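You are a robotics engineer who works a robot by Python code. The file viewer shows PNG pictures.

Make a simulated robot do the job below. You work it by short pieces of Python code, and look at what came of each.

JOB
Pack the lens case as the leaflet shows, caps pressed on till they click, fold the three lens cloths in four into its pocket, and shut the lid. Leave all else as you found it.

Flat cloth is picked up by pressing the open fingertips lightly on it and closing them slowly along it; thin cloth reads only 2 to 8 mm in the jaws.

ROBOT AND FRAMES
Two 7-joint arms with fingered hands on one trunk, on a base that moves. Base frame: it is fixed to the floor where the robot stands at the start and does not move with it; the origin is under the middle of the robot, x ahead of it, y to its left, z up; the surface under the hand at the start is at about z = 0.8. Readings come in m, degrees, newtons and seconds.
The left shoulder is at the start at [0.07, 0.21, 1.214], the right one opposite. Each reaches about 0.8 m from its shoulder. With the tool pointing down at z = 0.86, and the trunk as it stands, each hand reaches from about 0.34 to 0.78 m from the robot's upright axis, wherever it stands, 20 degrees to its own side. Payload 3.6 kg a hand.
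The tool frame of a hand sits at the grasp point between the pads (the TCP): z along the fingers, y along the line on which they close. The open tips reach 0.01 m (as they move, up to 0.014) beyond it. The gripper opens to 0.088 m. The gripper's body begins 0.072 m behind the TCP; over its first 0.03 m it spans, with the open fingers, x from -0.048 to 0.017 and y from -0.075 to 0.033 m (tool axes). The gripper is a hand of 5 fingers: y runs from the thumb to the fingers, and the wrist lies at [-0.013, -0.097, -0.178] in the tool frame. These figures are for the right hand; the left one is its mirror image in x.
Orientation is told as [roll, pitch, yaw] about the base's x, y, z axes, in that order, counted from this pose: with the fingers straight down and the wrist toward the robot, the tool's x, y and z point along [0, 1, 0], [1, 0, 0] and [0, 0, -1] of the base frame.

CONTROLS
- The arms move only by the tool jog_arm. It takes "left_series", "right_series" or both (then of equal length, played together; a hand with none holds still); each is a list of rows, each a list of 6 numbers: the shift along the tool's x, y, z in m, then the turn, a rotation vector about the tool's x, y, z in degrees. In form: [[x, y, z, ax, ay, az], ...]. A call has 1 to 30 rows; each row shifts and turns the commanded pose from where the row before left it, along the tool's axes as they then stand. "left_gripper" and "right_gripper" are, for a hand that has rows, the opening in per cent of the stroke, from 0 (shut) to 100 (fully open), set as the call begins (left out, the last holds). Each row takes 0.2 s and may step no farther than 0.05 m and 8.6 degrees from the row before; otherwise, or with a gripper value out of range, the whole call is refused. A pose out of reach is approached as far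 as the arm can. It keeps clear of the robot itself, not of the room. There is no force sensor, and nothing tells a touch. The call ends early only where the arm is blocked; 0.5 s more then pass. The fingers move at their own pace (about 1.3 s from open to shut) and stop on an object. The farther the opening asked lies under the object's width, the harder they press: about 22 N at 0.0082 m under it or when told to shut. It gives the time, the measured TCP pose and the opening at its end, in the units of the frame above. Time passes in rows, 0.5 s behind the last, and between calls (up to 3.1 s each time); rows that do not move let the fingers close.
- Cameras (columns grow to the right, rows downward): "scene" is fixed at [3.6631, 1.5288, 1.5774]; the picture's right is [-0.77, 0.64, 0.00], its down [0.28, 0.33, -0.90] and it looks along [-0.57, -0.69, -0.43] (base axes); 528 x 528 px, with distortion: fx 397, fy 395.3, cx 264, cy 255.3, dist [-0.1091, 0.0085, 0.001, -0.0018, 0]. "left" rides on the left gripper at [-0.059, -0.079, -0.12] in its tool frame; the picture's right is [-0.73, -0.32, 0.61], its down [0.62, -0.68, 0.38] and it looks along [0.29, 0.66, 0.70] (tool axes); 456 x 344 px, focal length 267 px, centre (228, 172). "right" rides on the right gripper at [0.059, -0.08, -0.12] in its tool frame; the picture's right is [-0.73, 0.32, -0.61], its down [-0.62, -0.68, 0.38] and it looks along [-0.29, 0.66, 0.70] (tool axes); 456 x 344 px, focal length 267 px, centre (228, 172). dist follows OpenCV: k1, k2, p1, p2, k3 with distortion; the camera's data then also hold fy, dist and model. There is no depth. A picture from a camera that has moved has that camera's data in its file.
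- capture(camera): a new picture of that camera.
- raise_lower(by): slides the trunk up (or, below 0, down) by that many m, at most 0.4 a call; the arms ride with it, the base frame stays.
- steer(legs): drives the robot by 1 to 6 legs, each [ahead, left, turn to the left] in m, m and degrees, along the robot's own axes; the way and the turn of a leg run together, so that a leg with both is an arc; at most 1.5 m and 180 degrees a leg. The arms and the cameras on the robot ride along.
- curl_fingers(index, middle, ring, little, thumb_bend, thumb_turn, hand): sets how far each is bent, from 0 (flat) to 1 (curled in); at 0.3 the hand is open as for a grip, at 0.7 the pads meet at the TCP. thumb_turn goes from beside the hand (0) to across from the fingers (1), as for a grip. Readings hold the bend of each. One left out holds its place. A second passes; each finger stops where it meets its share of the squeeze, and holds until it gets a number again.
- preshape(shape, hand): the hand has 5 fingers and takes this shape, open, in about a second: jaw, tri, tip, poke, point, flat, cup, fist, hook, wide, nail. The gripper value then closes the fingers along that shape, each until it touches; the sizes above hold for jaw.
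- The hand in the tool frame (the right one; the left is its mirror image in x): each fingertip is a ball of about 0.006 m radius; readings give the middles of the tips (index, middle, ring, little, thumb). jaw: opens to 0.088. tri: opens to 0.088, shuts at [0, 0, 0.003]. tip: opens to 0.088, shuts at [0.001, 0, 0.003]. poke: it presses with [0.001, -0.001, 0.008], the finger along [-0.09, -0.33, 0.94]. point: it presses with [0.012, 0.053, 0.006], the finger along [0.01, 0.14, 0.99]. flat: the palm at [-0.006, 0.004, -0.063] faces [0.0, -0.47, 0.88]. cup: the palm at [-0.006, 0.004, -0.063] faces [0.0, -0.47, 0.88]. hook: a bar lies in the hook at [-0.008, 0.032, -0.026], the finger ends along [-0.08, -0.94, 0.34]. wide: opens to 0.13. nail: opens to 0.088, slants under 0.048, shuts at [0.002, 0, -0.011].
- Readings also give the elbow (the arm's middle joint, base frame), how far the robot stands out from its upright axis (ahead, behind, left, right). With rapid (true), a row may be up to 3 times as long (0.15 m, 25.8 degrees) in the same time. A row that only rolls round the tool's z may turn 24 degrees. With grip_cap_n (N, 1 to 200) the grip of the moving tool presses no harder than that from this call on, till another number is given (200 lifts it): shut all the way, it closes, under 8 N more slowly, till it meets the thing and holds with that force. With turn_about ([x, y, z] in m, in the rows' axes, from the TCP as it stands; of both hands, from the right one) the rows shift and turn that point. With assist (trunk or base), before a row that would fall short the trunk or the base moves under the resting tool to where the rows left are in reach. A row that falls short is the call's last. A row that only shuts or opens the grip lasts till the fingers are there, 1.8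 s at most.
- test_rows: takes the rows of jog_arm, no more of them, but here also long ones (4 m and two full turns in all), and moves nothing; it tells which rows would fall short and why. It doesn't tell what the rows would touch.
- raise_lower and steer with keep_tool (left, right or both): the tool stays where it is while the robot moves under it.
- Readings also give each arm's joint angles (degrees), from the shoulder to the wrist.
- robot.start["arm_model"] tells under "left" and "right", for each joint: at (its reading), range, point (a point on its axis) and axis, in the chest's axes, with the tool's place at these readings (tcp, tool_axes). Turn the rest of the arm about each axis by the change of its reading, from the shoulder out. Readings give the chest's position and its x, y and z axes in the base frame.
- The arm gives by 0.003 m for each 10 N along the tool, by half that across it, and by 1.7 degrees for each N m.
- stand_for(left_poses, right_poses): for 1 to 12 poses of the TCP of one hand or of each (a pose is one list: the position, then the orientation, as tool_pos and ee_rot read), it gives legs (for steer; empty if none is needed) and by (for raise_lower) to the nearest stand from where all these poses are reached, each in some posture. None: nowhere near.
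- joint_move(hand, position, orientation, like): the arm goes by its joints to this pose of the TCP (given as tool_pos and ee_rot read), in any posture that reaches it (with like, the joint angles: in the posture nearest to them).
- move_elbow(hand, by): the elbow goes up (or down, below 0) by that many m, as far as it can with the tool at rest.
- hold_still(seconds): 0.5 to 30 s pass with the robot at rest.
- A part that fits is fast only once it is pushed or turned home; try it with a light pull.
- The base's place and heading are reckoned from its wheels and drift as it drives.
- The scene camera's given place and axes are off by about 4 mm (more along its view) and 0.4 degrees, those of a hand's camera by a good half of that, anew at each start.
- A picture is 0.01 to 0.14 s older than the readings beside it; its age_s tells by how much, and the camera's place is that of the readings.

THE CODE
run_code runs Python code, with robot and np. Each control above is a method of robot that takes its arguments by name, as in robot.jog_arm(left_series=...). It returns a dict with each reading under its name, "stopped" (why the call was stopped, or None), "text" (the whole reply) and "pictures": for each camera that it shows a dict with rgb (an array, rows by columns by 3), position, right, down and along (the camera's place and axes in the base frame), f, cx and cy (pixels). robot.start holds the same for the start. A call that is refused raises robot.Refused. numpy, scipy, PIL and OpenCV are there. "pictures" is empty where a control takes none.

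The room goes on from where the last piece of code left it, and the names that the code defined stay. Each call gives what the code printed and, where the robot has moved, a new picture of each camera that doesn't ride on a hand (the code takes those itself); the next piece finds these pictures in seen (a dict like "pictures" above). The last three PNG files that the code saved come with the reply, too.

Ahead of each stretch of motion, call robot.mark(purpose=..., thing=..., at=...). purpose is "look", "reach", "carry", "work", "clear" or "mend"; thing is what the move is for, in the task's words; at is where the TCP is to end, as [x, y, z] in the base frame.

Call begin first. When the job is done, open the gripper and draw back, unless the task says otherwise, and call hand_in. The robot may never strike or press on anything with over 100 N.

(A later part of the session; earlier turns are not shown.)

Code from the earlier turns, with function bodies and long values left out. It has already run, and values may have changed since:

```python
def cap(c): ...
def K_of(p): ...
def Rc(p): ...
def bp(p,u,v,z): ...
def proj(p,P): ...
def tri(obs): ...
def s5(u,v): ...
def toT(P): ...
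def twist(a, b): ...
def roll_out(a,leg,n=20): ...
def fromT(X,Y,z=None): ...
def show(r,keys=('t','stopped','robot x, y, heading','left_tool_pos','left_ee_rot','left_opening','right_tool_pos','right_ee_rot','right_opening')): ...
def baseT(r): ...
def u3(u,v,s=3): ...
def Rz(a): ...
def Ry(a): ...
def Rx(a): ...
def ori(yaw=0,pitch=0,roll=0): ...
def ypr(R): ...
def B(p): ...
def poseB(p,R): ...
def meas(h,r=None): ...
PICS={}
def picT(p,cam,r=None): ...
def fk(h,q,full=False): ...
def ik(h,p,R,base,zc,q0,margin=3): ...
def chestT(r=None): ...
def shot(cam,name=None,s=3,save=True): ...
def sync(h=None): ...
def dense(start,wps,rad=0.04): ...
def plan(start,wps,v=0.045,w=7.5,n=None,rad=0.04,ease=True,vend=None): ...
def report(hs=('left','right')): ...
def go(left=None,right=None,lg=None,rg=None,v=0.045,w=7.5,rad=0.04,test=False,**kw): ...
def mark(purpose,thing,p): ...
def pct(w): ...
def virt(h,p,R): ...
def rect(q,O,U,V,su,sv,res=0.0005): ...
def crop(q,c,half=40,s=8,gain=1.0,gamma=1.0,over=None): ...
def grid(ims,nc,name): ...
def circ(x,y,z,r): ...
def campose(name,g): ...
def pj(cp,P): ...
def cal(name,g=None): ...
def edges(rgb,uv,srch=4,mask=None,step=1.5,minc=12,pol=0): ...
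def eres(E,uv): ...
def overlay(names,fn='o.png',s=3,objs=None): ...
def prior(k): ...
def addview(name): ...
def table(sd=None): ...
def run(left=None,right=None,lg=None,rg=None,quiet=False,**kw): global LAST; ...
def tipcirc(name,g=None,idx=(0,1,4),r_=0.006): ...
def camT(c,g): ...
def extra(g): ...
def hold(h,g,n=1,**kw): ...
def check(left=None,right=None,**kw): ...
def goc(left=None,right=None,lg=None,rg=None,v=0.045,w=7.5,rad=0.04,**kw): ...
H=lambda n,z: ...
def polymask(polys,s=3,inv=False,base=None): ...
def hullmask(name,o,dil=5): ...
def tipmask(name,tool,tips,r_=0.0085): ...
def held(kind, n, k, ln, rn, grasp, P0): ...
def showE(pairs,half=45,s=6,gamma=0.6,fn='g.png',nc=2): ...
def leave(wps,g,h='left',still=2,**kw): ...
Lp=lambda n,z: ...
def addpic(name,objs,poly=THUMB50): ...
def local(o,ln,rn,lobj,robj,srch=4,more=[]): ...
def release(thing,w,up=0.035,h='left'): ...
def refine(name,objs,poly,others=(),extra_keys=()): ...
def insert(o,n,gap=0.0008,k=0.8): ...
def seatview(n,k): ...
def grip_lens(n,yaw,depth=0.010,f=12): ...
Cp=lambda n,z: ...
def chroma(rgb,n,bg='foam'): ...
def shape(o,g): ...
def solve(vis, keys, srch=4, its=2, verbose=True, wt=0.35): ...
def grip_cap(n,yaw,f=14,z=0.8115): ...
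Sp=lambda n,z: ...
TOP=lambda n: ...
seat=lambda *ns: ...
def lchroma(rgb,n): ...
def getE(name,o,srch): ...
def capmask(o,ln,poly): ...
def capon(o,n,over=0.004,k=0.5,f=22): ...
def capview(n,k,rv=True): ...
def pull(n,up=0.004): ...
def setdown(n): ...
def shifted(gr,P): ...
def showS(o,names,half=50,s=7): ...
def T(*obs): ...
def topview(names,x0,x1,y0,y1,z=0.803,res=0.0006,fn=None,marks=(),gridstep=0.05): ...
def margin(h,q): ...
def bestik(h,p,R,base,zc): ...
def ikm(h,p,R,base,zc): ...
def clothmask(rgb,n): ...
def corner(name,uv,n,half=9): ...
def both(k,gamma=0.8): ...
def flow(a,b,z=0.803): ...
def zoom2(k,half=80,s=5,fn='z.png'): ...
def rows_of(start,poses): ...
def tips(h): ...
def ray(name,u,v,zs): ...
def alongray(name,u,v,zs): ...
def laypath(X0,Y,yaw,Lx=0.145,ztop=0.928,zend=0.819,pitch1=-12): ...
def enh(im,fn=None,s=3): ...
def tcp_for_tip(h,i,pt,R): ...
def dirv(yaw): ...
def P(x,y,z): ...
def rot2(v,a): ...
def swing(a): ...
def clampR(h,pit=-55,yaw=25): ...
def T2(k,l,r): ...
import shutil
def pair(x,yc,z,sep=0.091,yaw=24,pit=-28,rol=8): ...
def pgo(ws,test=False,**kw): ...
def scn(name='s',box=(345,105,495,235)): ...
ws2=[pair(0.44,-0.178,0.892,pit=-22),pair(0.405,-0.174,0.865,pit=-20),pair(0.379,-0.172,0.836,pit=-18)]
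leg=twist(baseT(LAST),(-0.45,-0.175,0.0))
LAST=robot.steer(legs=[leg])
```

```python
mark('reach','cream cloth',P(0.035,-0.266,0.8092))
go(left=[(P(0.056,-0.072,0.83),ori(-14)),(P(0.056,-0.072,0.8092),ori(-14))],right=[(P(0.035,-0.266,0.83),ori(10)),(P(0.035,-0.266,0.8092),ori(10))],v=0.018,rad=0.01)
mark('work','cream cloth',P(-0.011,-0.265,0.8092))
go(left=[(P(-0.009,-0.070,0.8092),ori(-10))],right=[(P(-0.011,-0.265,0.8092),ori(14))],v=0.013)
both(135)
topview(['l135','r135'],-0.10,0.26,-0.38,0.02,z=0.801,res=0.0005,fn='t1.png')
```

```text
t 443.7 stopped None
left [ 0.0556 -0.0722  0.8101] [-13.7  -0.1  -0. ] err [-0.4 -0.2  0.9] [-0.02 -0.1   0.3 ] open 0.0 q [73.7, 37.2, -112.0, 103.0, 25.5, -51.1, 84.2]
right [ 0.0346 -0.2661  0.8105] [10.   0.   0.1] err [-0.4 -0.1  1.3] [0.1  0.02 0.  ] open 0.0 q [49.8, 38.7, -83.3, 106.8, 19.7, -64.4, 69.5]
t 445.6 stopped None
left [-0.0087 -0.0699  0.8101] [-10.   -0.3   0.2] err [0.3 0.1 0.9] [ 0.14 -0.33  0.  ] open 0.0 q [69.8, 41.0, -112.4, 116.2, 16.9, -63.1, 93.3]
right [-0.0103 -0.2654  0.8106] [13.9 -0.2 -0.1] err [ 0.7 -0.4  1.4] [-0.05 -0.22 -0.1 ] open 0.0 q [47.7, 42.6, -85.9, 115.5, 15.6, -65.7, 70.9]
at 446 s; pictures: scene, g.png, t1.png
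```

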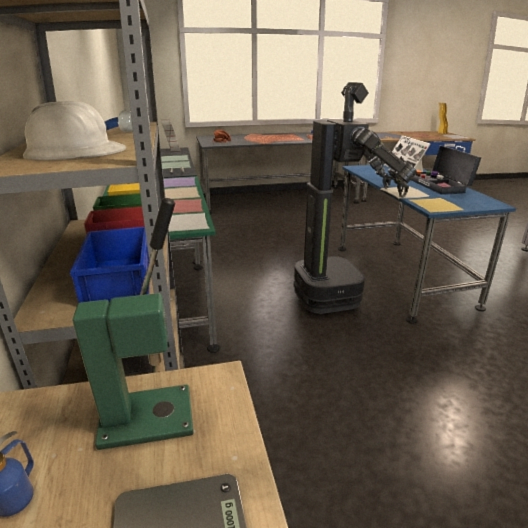

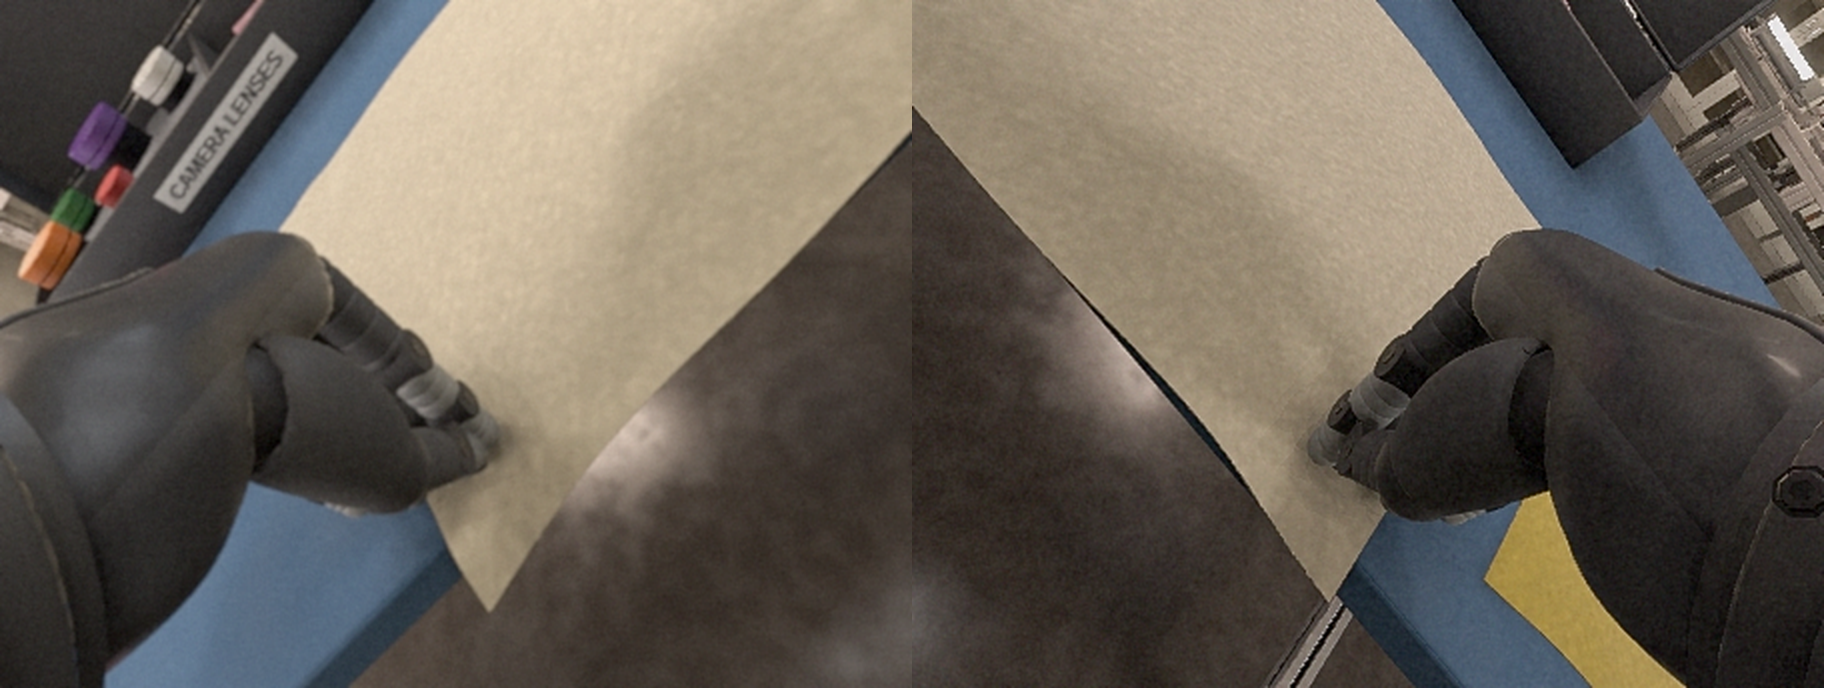

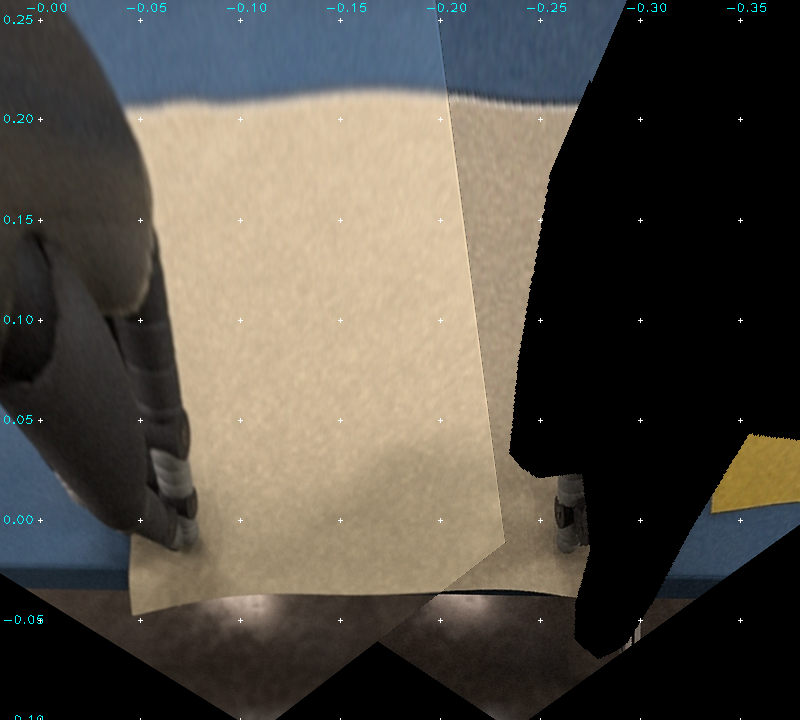

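```python
RL=ori(-25,-55); RR=ori(15,-55)
Lw=[(P(-0.010,-0.068,0.84),ori(-12,-3)),(P(-0.075,-0.04,0.848),ori(-25,-42)),(P(-0.075,-0.04,0.808),RL)]
Rw=[(P(-0.012,-0.267,0.84),ori(14,-3)),(P(-0.078,-0.288,0.848),ori(15,-42)),(P(-0.078,-0.288,0.808),RR)]
ok=check(left=Lw,right=Rw,v=0.04);print(ok)
if ok:
    mark('reach','cream cloth',P(-0.032,-0.276,0.81))
    go(left=Lw,right=Rw,lg=pct(0.044),rg=pct(0.044),v=0.04,rad=0.02)
    both(136)
```

```text
True
t 450.5 stopped None
left [-0.0758 -0.0404  0.8081] [-25.1 -55.2   0.1] err [-0.8 -0.4  0.1] [-0.03 -0.21 -0.02] open 0.0433 q [36.5, 52.0, -113.2, 106.5, -85.7, -72.5, 133.2]
right [-0.0788 -0.2885  0.8088] [ 14.7 -55.    0.3] err [-0.8 -0.5  0.8] [ 0.17  0.04 -0.05] open 0.0436 q [15.8, 47.7, -89.1, 107.7, -85.7, -69.2, 121.7]
at 451 s; pictures: scene, g.png
```

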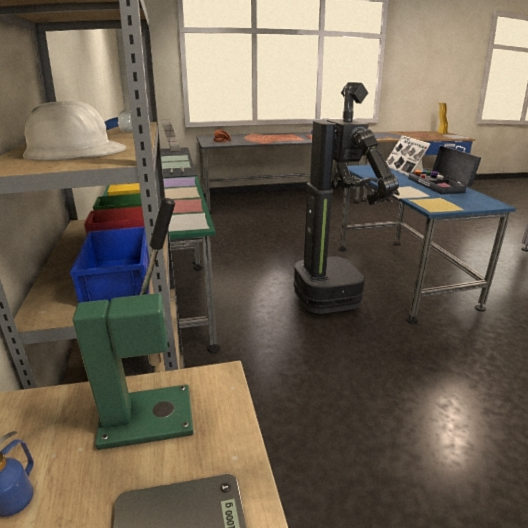

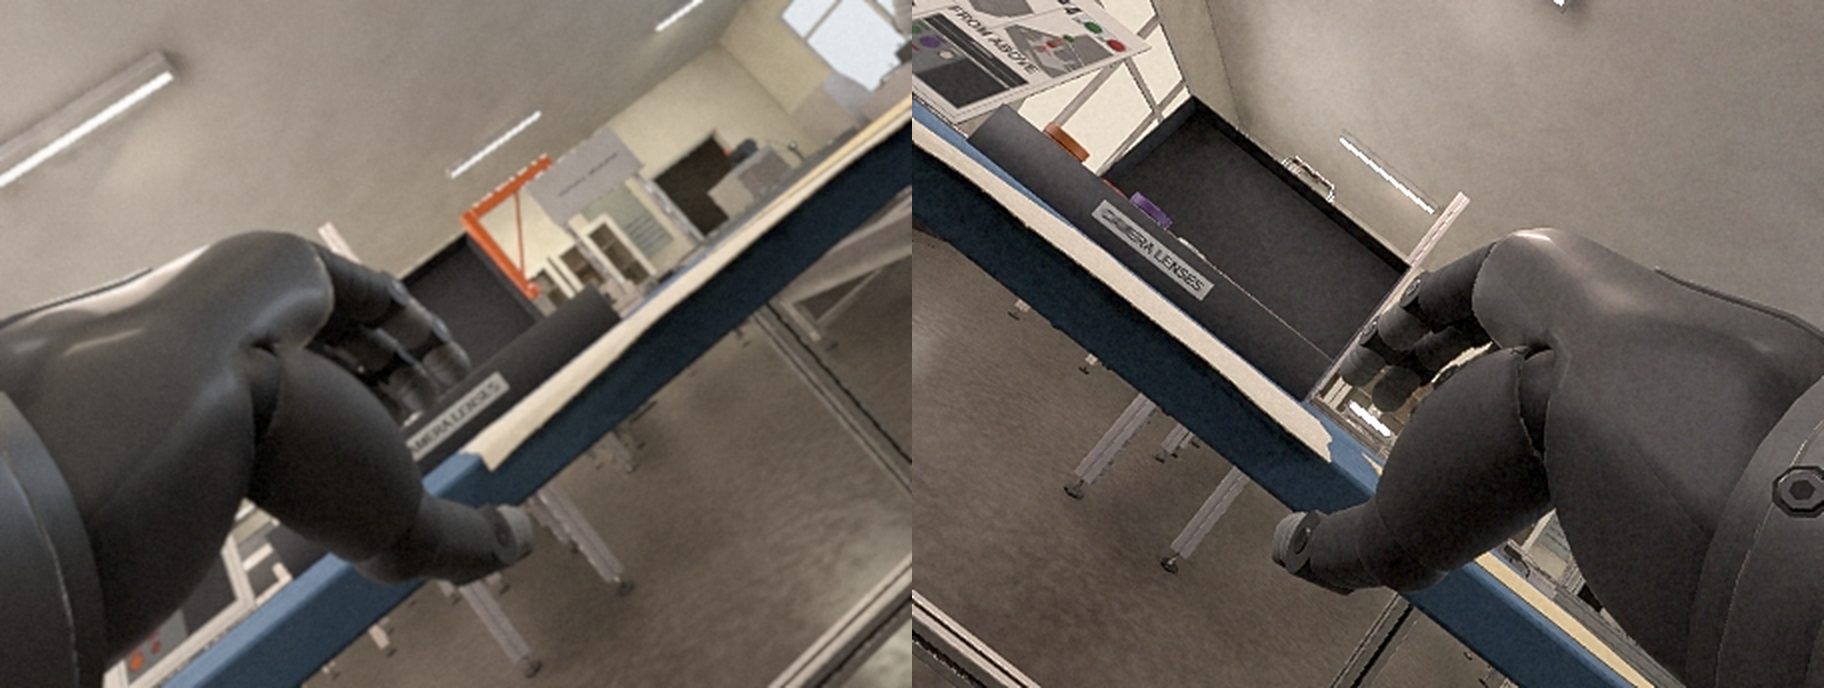

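```python
def g3(k,u,v):
    return (f'l{k}',u*1.5,v*1.5) if u<912 else (f'r{k}',(u-912)*1.5,v*1.5)
def gb(k,u,v,z):
    return np.round(bp(PICS[f'l{k}'],u/2,v/2,z) if u<912 else bp(PICS[f'r{k}'],(u-912)/2,v/2,z),4)
print(T(g3(135,491,612),g3(136,493,472)),T(g3(135,1329,602),g3(136,1330,462)))
print('edge',gb(135,440,552,0.801),gb(135,320,676,0.801),gb(135,1352,566,0.801),gb(135,1460,686,0.801))
print('lower',gb(135,460,578,0.776),gb(135,1340,600,0.776))
```

```text
(array([-0.0447, -0.0429,  0.793 ]), np.float64(1.0)) (array([-0.0403, -0.293 ,  0.7988]), np.float64(0.5))
edge [-0.0197 -0.0383  0.801 ] [-0.0201  0.0196  0.801 ] [-0.0308 -0.2892  0.801 ] [-0.0302 -0.3382  0.801 ]
lower [-0.017  -0.0261  0.776 ] [-0.0279 -0.3041  0.776 ]
at 451 s; pictures: none, as the robot has not moved
```

```python
def edge_scan(name,Y,x0=-0.05,x1=0.0,z=0.801):
    q=PICS[name]; xs=np.arange(x1,x0,-0.0004); vals=[]
    import cv2
    im=q['rgb'].astype(np.float32)
    for x in xs:
        pts=np.array([[x,Y+d,z] for d in (-0.004,-0.002,0,0.002,0.004)])
        uv=np.array([np.ravel(proj(q,p)) for p in pts]).astype(np.float32)
        if (uv<0).any() or (uv[:,0]>455).any() or (uv[:,1]>343).any(): vals.append(np.nan); continue
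        c=cv2.remap(im,uv[:,0][None],uv[:,1][None],cv2.INTER_LINEAR)[0].mean(0); vals.append(c[2])
    vals=np.array(vals); d=np.convolve(np.diff(vals),np.ones(3),'same')
    i=np.nanargmin(d); return round(float(xs[i]-0.0002),4),round(float(d[i]),1)
for nm,Y in (('l135',-0.03),('l135',-0.015),('l134',-0.07),('l134',-0.12),('r134',-0.22),('r134',-0.26),('r135',-0.305),('r135',-0.32)):
    print(nm,Y,edge_scan(nm,Y,x1=-0.012))
grid([crop(PICS['l135'],(235,290),half=45,s=8),crop(PICS['r135'],(220,290),half=45,s=8)],2,'z.png')
```

```text
l135 -0.03 (-0.0194, -14.5)
l135 -0.015 (-0.019, -18.9)
l134 -0.07 (-0.0182, -17.4)
l134 -0.12 (-0.019, -26.6)
r134 -0.22 (-0.0262, -29.7)
r134 -0.26 (-0.027, -32.9)
r135 -0.305 (-0.0302, -18.6)
r135 -0.32 (-0.0306, -21.3)
at 451 s; pictures: z.png
```

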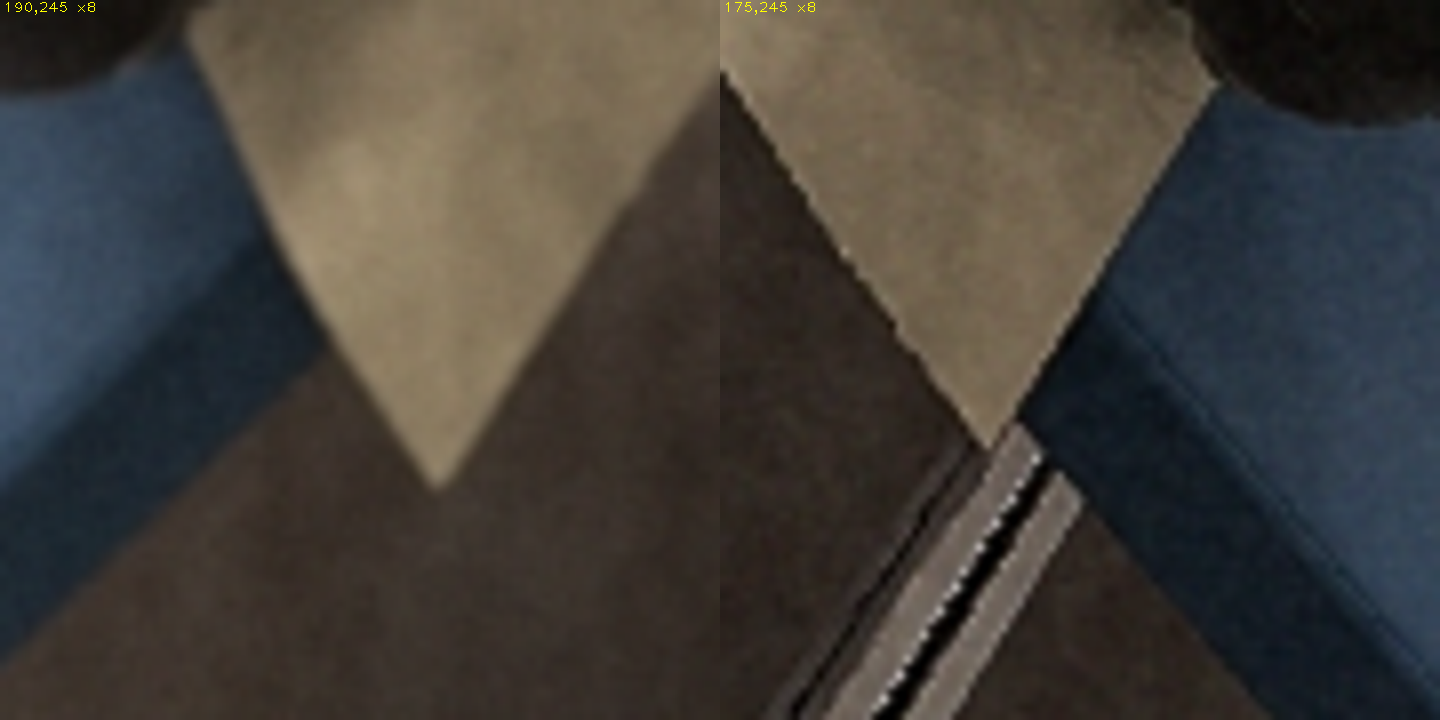

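```python
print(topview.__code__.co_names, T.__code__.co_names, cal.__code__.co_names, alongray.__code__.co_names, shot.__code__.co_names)
c=cal('l135'); print(type(c), [k for k in c], c['position'],PICS['l135']['position'])
def edge_scan(name,Y,x0=-0.05,x1=-0.012,z=0.801):
    q=cal(name); xs=np.arange(x1,x0,-0.0004); vals=[]
    import cv2
    im=q['rgb'].astype(np.float32)
    for x in xs:
        pts=np.array([[x,Y+d,z] for d in (-0.004,-0.002,0,0.002,0.004)])
        uv=np.array([np.ravel(proj(q,p)) for p in pts]).astype(np.float32)
        if (uv<0).any() or (uv[:,0]>455).any() or (uv[:,1]>343).any(): vals.append(np.nan); continue
        c=cv2.remap(im,uv[:,0][None].copy(),uv[:,1][None].copy(),cv2.INTER_LINEAR)[0].mean(0); vals.append(c[2])
    vals=np.array(vals); d=np.convolve(np.diff(vals),np.ones(3),'same')
    i=np.nanargmin(d); return round(float(xs[i]-0.0002),4),round(float(d[i]),1)
def gb(k,u,v,z):
    return np.round(bp(cal(f'l{k}'),u/2,v/2,z) if u<912 else bp(cal(f'r{k}'),(u-912)/2,v/2,z),4)
for nm,Y in (('l135',-0.03),('l135',-0.015),('l134',-0.07),('l134',-0.12),('r134',-0.22),('r134',-0.26),('r135',-0.305),('r135',-0.32)):
    print(nm,Y,edge_scan(nm,Y))
print(gb(128,1289,655,0.8517),gb(132,550,171,0.8517),gb(132,1286,199,0.8511))
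```

```text
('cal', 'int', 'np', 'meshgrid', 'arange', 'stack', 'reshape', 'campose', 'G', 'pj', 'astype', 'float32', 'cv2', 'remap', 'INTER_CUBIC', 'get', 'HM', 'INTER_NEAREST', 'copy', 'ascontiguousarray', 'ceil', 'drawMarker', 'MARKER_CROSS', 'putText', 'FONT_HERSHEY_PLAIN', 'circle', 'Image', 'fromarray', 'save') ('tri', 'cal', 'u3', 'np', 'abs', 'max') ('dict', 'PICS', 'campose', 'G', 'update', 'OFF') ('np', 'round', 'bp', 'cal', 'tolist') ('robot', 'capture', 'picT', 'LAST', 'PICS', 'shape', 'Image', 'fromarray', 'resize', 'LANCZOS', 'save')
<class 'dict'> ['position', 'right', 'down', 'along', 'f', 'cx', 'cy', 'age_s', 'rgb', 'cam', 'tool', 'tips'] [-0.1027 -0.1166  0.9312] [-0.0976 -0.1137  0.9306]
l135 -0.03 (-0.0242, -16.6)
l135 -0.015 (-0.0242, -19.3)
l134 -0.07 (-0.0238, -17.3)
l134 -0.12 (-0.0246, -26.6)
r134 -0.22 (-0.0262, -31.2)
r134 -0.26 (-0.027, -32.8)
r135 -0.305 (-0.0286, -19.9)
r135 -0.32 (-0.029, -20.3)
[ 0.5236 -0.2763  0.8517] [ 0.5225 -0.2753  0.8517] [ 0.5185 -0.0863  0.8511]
at 451 s; pictures: none, as the robot has not moved
```

```python
mark('reach','cream cloth',P(-0.034,-0.28,0.81))
go(left=[(P(-0.055,-0.047,0.803),RL),(P(-0.030,-0.056,0.802),RL)],right=[(P(-0.034,-0.275,0.798),RR),(P(-0.032,-0.274,0.7845),RR)],v=0.012,rad=0.006)
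go(right=[(P(-0.0435,-0.274,0.7845),RR),(P(-0.044,-0.277,0.795),RR),(P(-0.0342,-0.280,0.801),RR)],v=0.006,rad=0.002)
both(137)
print(T(g3(135,491,612),g3(136,493,472)))
```

```text
t 452.4 stopped None
left [-0.0304 -0.0557  0.8025] [-25.1 -55.1   0.1] err [-0.4  0.3  0.5] [ 0.01 -0.11 -0.02] open 0.0433 q [36.1, 48.3, -106.0, 100.9, -83.5, -66.0, 134.6]
right [-0.0325 -0.2743  0.7855] [ 14.7 -55.    0.2] err [-0.5 -0.3  1. ] [ 0.11  0.03 -0.14] open 0.0436 q [19.2, 41.3, -86.9, 97.6, -84.0, -64.9, 125.3]
t 454.2 stopped None
right [-0.0355 -0.2798  0.8012] [ 14.7 -54.9   0.3] err [-1.3  0.2  0.2] [ 0.14  0.14 -0.05] open 0.0442 q [18.9, 43.9, -86.1, 102.1, -82.9, -64.4, 123.2]
(array([-0.0447, -0.0429,  0.793 ]), np.float64(1.0))
at 454 s; pictures: scene, g.png
```

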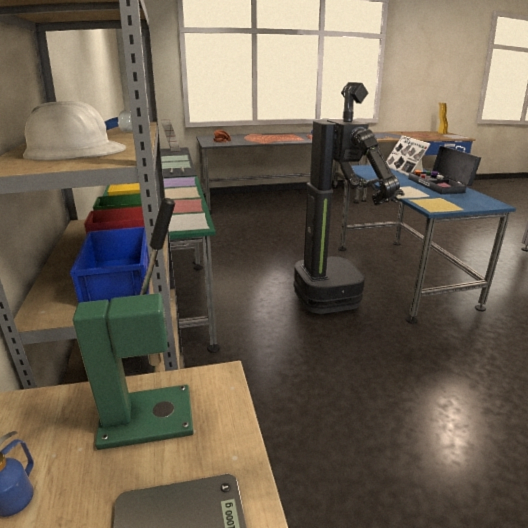

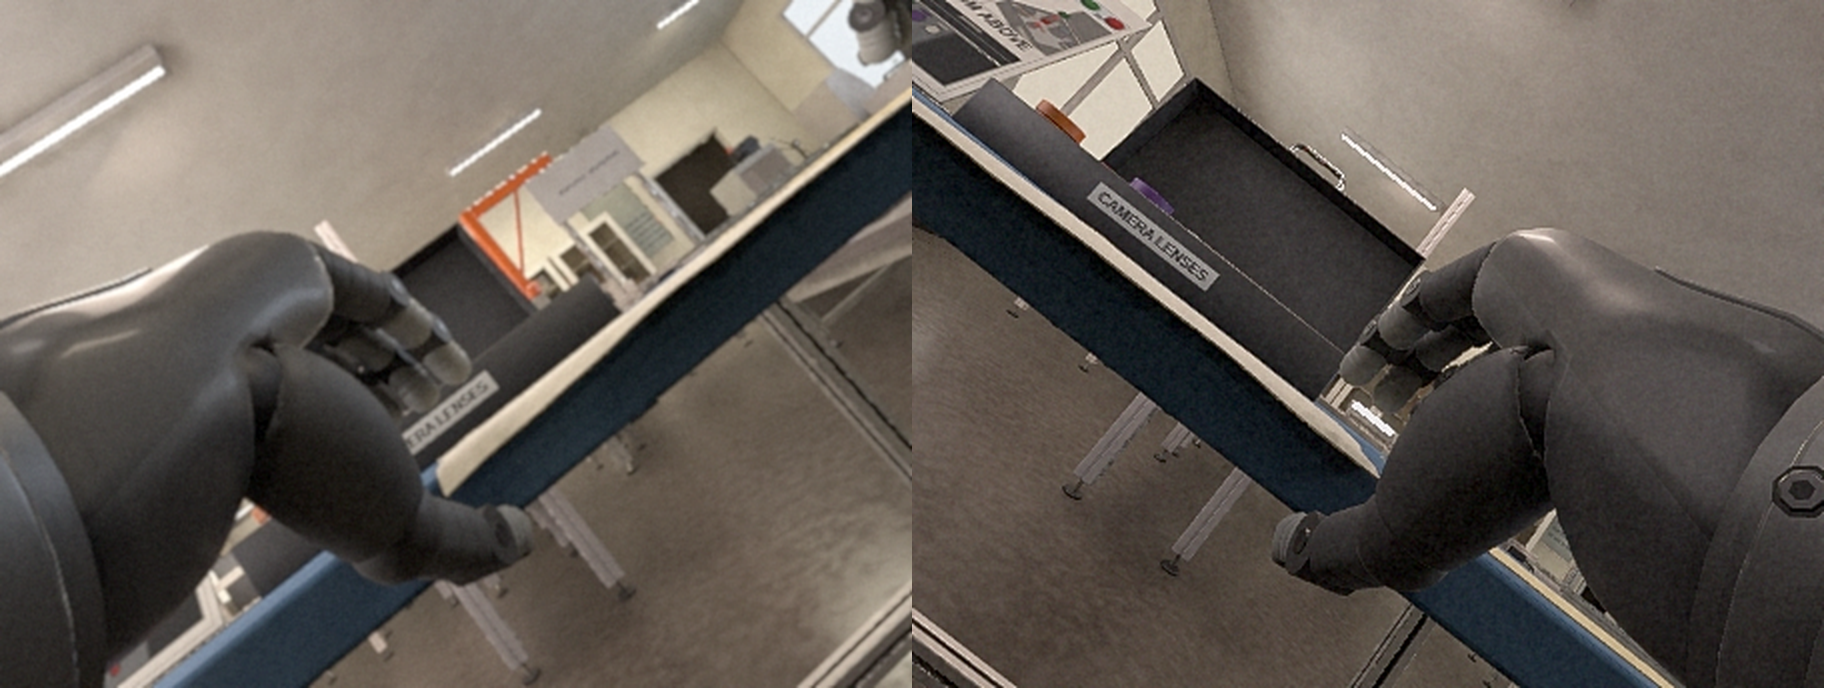

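```python
zs=(0.804,0.806,0.808,0.8095,0.8105,0.8105)
run(left=[(P(-0.030,-0.056,z),RL) for z in zs],right=[(P(-0.0335,-0.280,z),RR) for z in zs],lg=0,rg=0,grip_cap_n=14)
tips('left');tips('right')
both(138)
```

```text
t 455.9 stopped None
left [-0.0307 -0.0561  0.8105] [-25.1 -55.1   0.1] err [-0.7 -0.1  0. ] [ 0.01 -0.11 -0.02] open 0.0012 q [36.4, 49.2, -105.7, 103.0, -83.0, -65.5, 133.4]
right [-0.0347 -0.2804  0.8106] [ 14.7 -54.9   0.3] err [-1.2 -0.4  0.1] [ 0.14  0.14 -0.05] open 0.0029 q [19.1, 44.9, -85.6, 104.3, -82.0, -64.1, 121.7]
left tips y [ 8.1  2.5  6.6  5.6 -9.6] z [  3.1   3.7   0.6 -10.5   3. ] thumb x 0.6 dist idx/mid/ring [18.6 15.4 27.7]
right tips y [ 7.3  7.9  1.1  5.4 -8. ] z [ 3.2  2.8  1.8 -9.5  3. ] thumb x 0.2 dist idx/mid/ring [15.8 18.6 25.6]
at 456 s; pictures: scene, g.png
```

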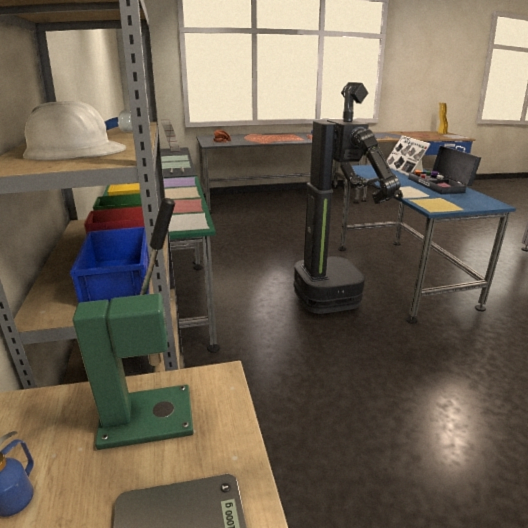

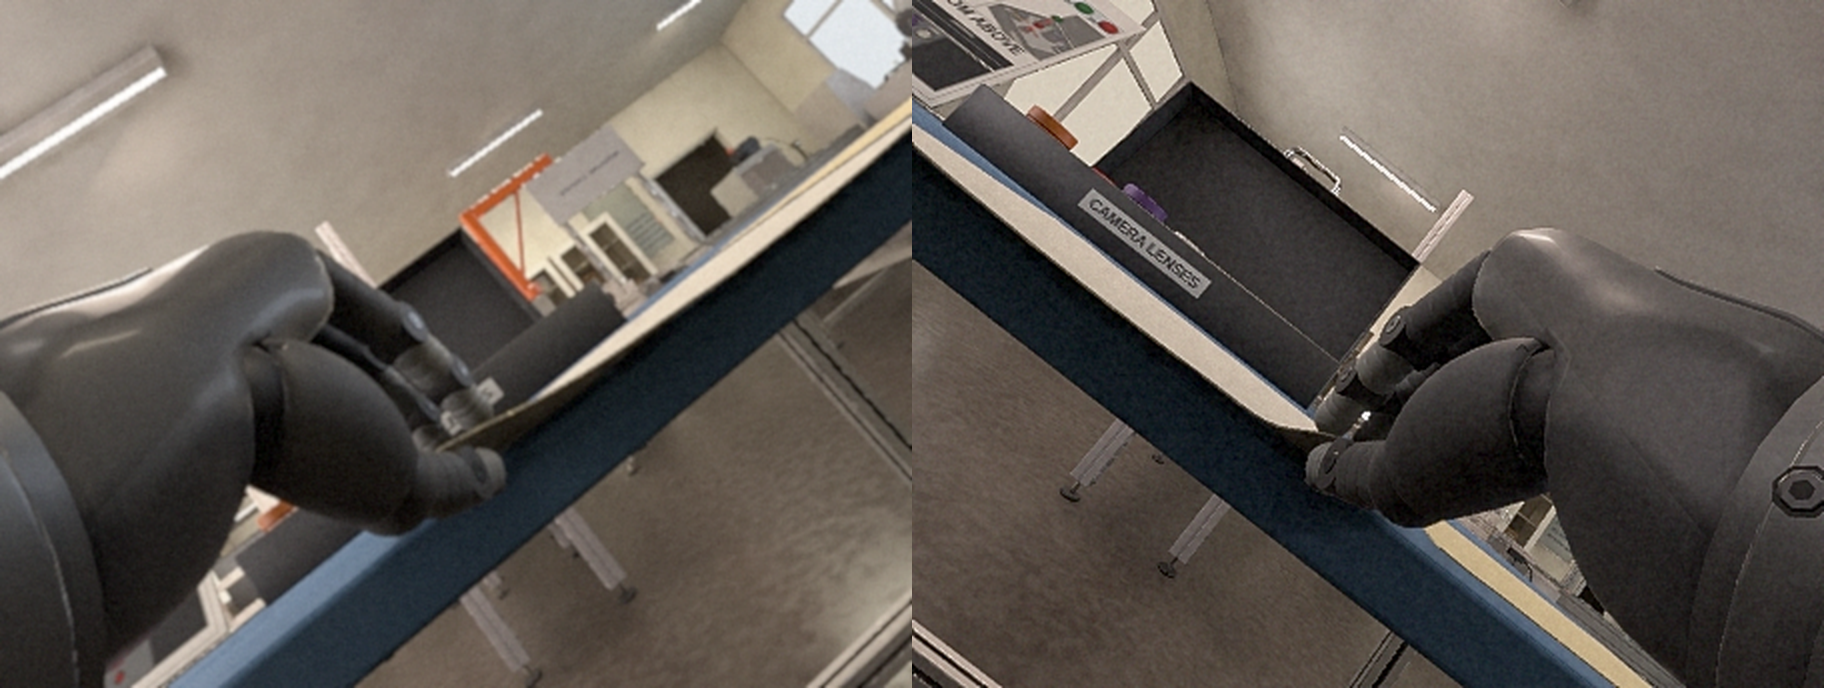

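```python
def pose2(cx,cy,z,phi,sep=0.223,tl=-36,tr=8,pit=-30):
    a=np.radians(phi); n=np.array([-np.sin(a),np.cos(a)])*sep/2
    return (P(cx+n[0],cy+n[1],z),ori(phi+tl,pit)),(P(cx-n[0],cy-n[1],z),ori(phi+tr,pit))
def relpose(cx,cy,z,phi,bfrom,bto,**kw):
    # pose planned for base bfrom, expressed for base bto
    d=rot2(np.array([cx-bfrom[0],cy-bfrom[1]]),bto[2]-bfrom[2])
    return pose2(bto[0]+d[0],bto[1]+d[1],z,phi+bto[2]-bfrom[2],**kw)
BL=(-0.25,-0.31,60.0); bn=baseT(LAST); Ya=0.09; CX=0.076
layA=[(CX,Ya-0.02,1.075),(CX,Ya-0.005,1.03),(CX,Ya+0.123,0.905),(CX,Ya+0.06,0.87),(CX,Ya+0.012,0.828)]
rel=[relpose(x,y,z,90,BL,bn) for x,y,z in layA]
print([ (np.round(r[0][0],3),np.round(r[1][0],3)) for r in rel])
up=[pose2(-0.028,-0.168,0.84,-0.8,0.2243,-24.2,15.8,-55),pose2(0.03,-0.175,0.95,2,0.2235,-28,12,-44),pose2(0.05,-0.19,1.04,10,0.223,-32,10,-34),rel[0]]
print(pgo(up+rel[1:],test=True,v=0.045))
for r in rel:
    print([np.round(ikm(h,r[i][0],r[i][1],bn,1.214)[0]) for i,h in enumerate(('left','right'))])
```

```text
[(array([-0.021, -0.17 ,  1.075]), array([ 0.089, -0.364,  1.075])), (array([-0.008, -0.163,  1.03 ]), array([ 0.102, -0.357,  1.03 ])), (array([ 0.103, -0.099,  0.905]), array([ 0.213, -0.293,  0.905])), (array([ 0.048, -0.131,  0.87 ]), array([ 0.159, -0.324,  0.87 ])), (array([ 0.007, -0.154,  0.828]), array([ 0.117, -0.348,  0.828]))]
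True
[array([ 135.,    3., -133.,  139.,   38.,  -79.,  147.]), array([ 61.,  69., -62., 116.,  68., -29.,  14.])]
[array([ -1., -17., -33., 136., -32., -75.,   6.]), array([ 59.,  66., -68., 112.,  62., -23.,  16.])]
[array([ 31.,  31., -58., 109., -14., -61.,  65.]), array([  72.,   37., -100.,   72.,   64.,    1.,   18.])]
[array([ 16.,  23., -52., 112., -27., -61.,  60.]), array([ 57.,  46., -84.,  83.,  40.,  -2.,  30.])]
[array([ 10.,  21., -56., 109., -38., -60.,  67.]), array([ 44.,  50., -76.,  86.,  23.,   1.,  39.])]
at 456 s; pictures: scene
```

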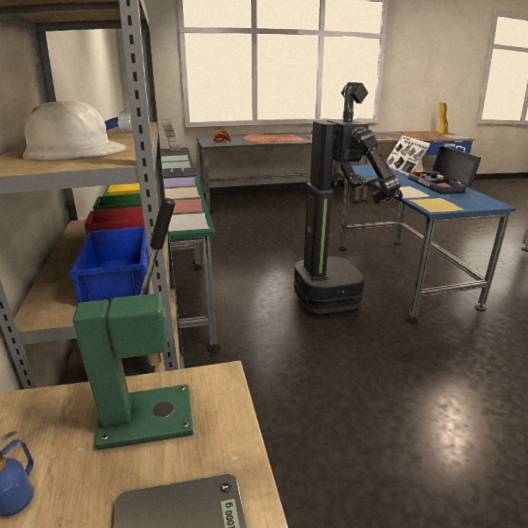

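```python
Ya=0.14
layA=[(CX,Ya-0.02,1.075),(CX,Ya-0.005,1.03),(CX,Ya+0.123,0.905),(CX,Ya+0.06,0.87),(CX,Ya+0.012,0.828)]
rel=[relpose(x,y,z,90,BL,bn) for x,y,z in layA]
up=[pose2(-0.028,-0.168,0.84,-0.8,0.2243,-24.2,15.8,-55),pose2(0.035,-0.175,0.95,2,0.2235,-28,12,-44),pose2(0.07,-0.19,1.04,10,0.223,-32,10,-34),rel[0]]
ok=pgo(up+rel[1:],test=True,v=0.045);print(ok)
if ok:
    mark('carry','cream cloth',up[-1][1][0])
    pgo(up,v=0.025)
    tips('left');tips('right')
    both(139);scn()
```

```text
True
t 460.2 stopped None
left [ 0.0231 -0.1455  1.0755] [ -6.1 -30.1  -0.1] err [ 0.7 -0.1  0.5] [-0.1  -0.09  0.25] open 0.0 q [124.5, 18.0, -129.1, 136.0, 29.7, -80.9, 130.7]
right [ 0.1318 -0.3396  1.076 ] [ 37.5 -30.1   0.1] err [-0.7 -0.4  1. ] [ 0.13 -0.03 -0.05] open 0.0 q [86.5, 63.3, -91.6, 109.8, 63.4, -20.7, 25.6]
left tips y [ 5.2 -2.3 -2.2  0.  -2.7] z [  4.    3.6  -0.6 -10.    1.3] thumb x -0.4 dist idx/mid/ring [11.8 11.1 24.5]
right tips y [ 5.8  2.6 -0.4  0.3  1.3] z [  4.5   4.2   1.7 -10.2   2.6] thumb x -0.8 dist idx/mid/ring [ 9.5  7.9 22.5]
at 461 s; pictures: scene, g.png, s.png
```

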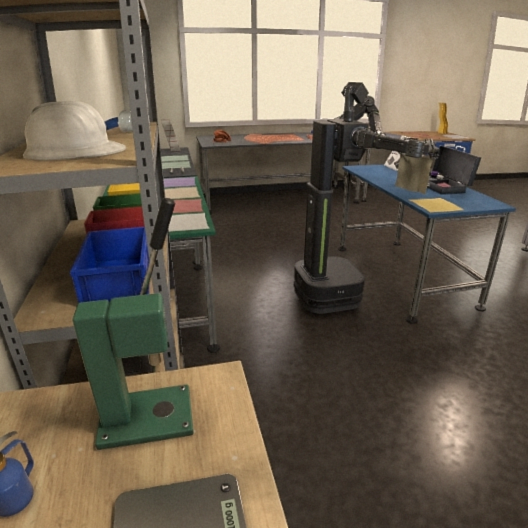

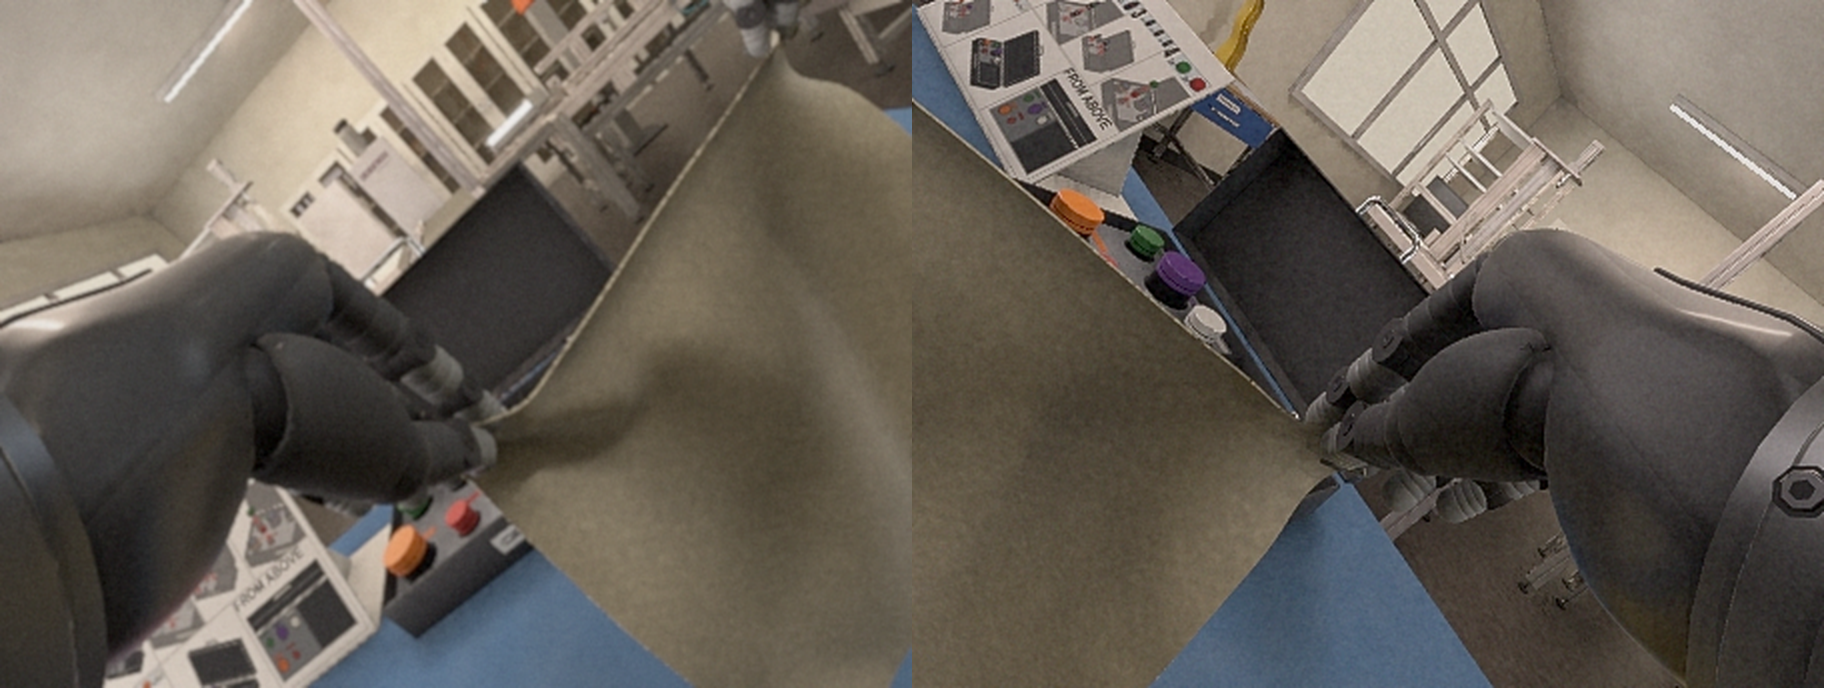

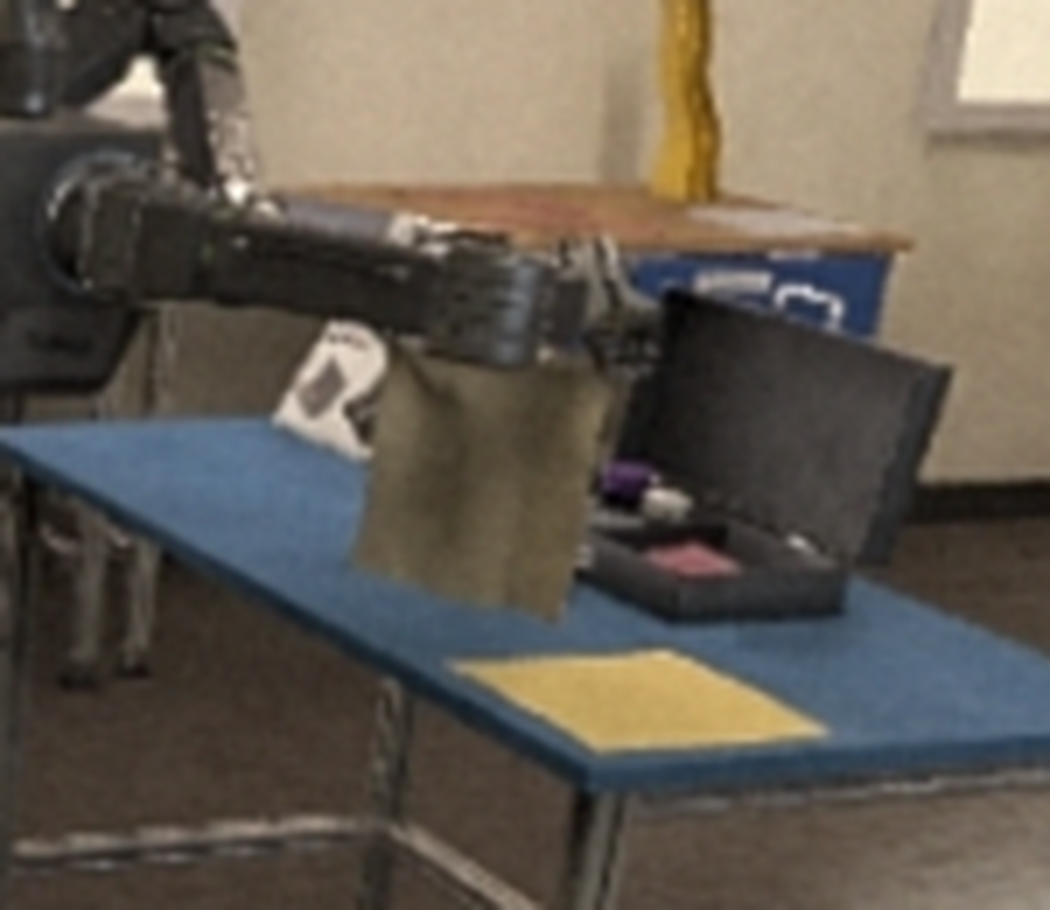

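```python
grid([crop(PICS['l139'],(240,220),half=40,s=7,gamma=0.7),crop(PICS['r139'],(205,222),half=40,s=7,gamma=0.7),crop(PICS['l139'],(385,40),half=40,s=7,gamma=0.7)],3,'z.png')
print(LAST['text'][:1500])
```

```text
t: 460.2
left_tool_pos: [1.2755, 0.0374, 1.0755]
left_ee_rot: [-0.1, -30.1, 147.3]
left_opening: 0.0
left_shape: jaw
left_bend: [0.67, 0.72, 0.72, 0.72, 0.7, 1.0]
left_fingertips: [[-0.0087, 0.0052, 0.004], [0.0105, -0.0023, 0.0036], [0.024, -0.0022, -0.0006], [0.0351, 0.0, -0.01], [-0.0004, -0.0027, 0.0013]]
left_joint angles: [124.5, 18.0, -129.1, 136.0, 29.7, -80.9, 130.7]
left_elbow: [1.294, -0.257, 1.369]
right_tool_pos: [1.2652, 0.2597, 1.076]
right_ee_rot: [0.1, -30.1, -169.1]
right_opening: 0.0
right_shape: jaw
right_bend: [0.66, 0.71, 0.72, 0.72, 0.32, 1.0]
right_fingertips: [[0.0073, 0.0058, 0.0045], [-0.0084, 0.0026, 0.0042], [-0.0232, -0.0004, 0.0017], [-0.0357, 0.0003, -0.0102], [-0.0008, 0.0013, 0.0026]]
right_joint angles: [86.5, 63.3, -91.6, 109.8, 63.4, -20.7, 25.6]
right_elbow: [1.718, 0.374, 1.204]
left joints allow a turn about the tool's z of: [280.0, -40.0]
right joints allow a turn about the tool's z of: [180.0, 0.0]
trunk travel left (down, up): [-0.75, 0.19]
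robot x, y, heading: [1.7167, -0.1548, 153.0]
stands out: [0.62, 0.27, 0.36, 0.54]
chest position: [1.7109, -0.1498, 1.2149]
chest axes: [[-0.8918, 0.4523, -0.0028], [-0.4523, -0.8918, 0.0006], [-0.0023, 0.0018, 1.0]]
at 461 s; pictures: z.png
```

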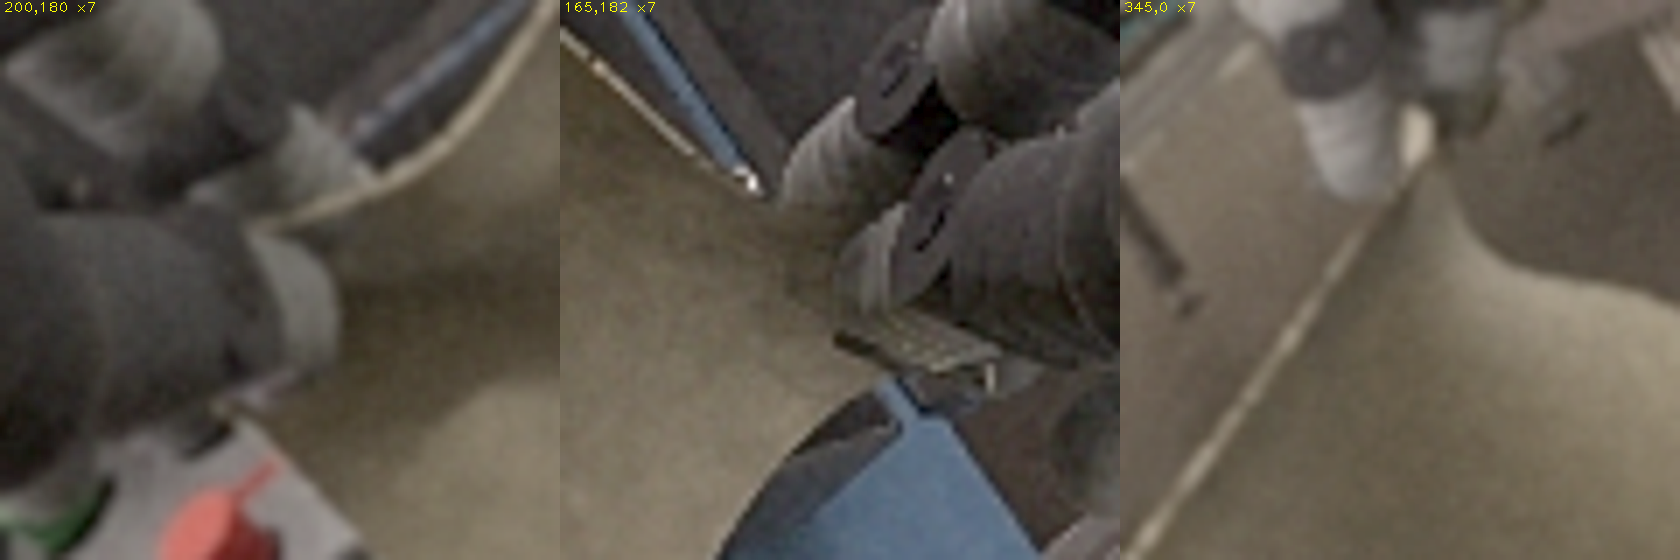

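```python
SEP=0.220
mark('carry','cream cloth',P(0.187,Ya-0.02,1.075))
r=relpose(*layA[0],90,BL,bn,sep=SEP)
run(left=[r[0]],right=[r[1]],quiet=True)
leg=twist(baseT(LAST),BL);print(leg)
LAST=robot.steer(legs=[leg]);sync();print(LAST['stopped'],baseT(LAST));report()
tips('left');tips('right')
both(140);scn()
```

```text
[0.11636731830692527, -0.2341899541281814, 60.400000000000006]
None (np.float64(-0.2518610937443715), np.float64(-0.3090888374850973), 58.60000000000002)
t 464.9 stopped None
left [-0.0195  0.1091  1.0749] [ 52.3 -30.    0. ] err [0. 0. 0.] [0. 0. 0.] open 0.0 q [125.9, 17.0, -129.8, 136.0, 30.4, -80.0, 131.8]
right [0.2002 0.1021 1.0748] [ 96.  -30.    0.1] err [0. 0. 0.] [0. 0. 0.] open 0.0 q [86.4, 63.3, -91.2, 110.3, 62.6, -21.4, 26.4]
left tips y [ 6.3 -2.3 -2.2  0.  -1.9] z [  4.8   3.6  -0.6 -10.    1.2] thumb x -1.4 dist idx/mid/ring [11.1 12.1 25.5]
right tips y [ 3.9  2.6 -0.4  0.3  1.6] z [  4.1   4.5   1.7 -10.2   1.7] thumb x -0.5 dist idx/mid/ring [ 9.5  9.2 22.8]
at 466 s; pictures: scene, g.png, s.png
```

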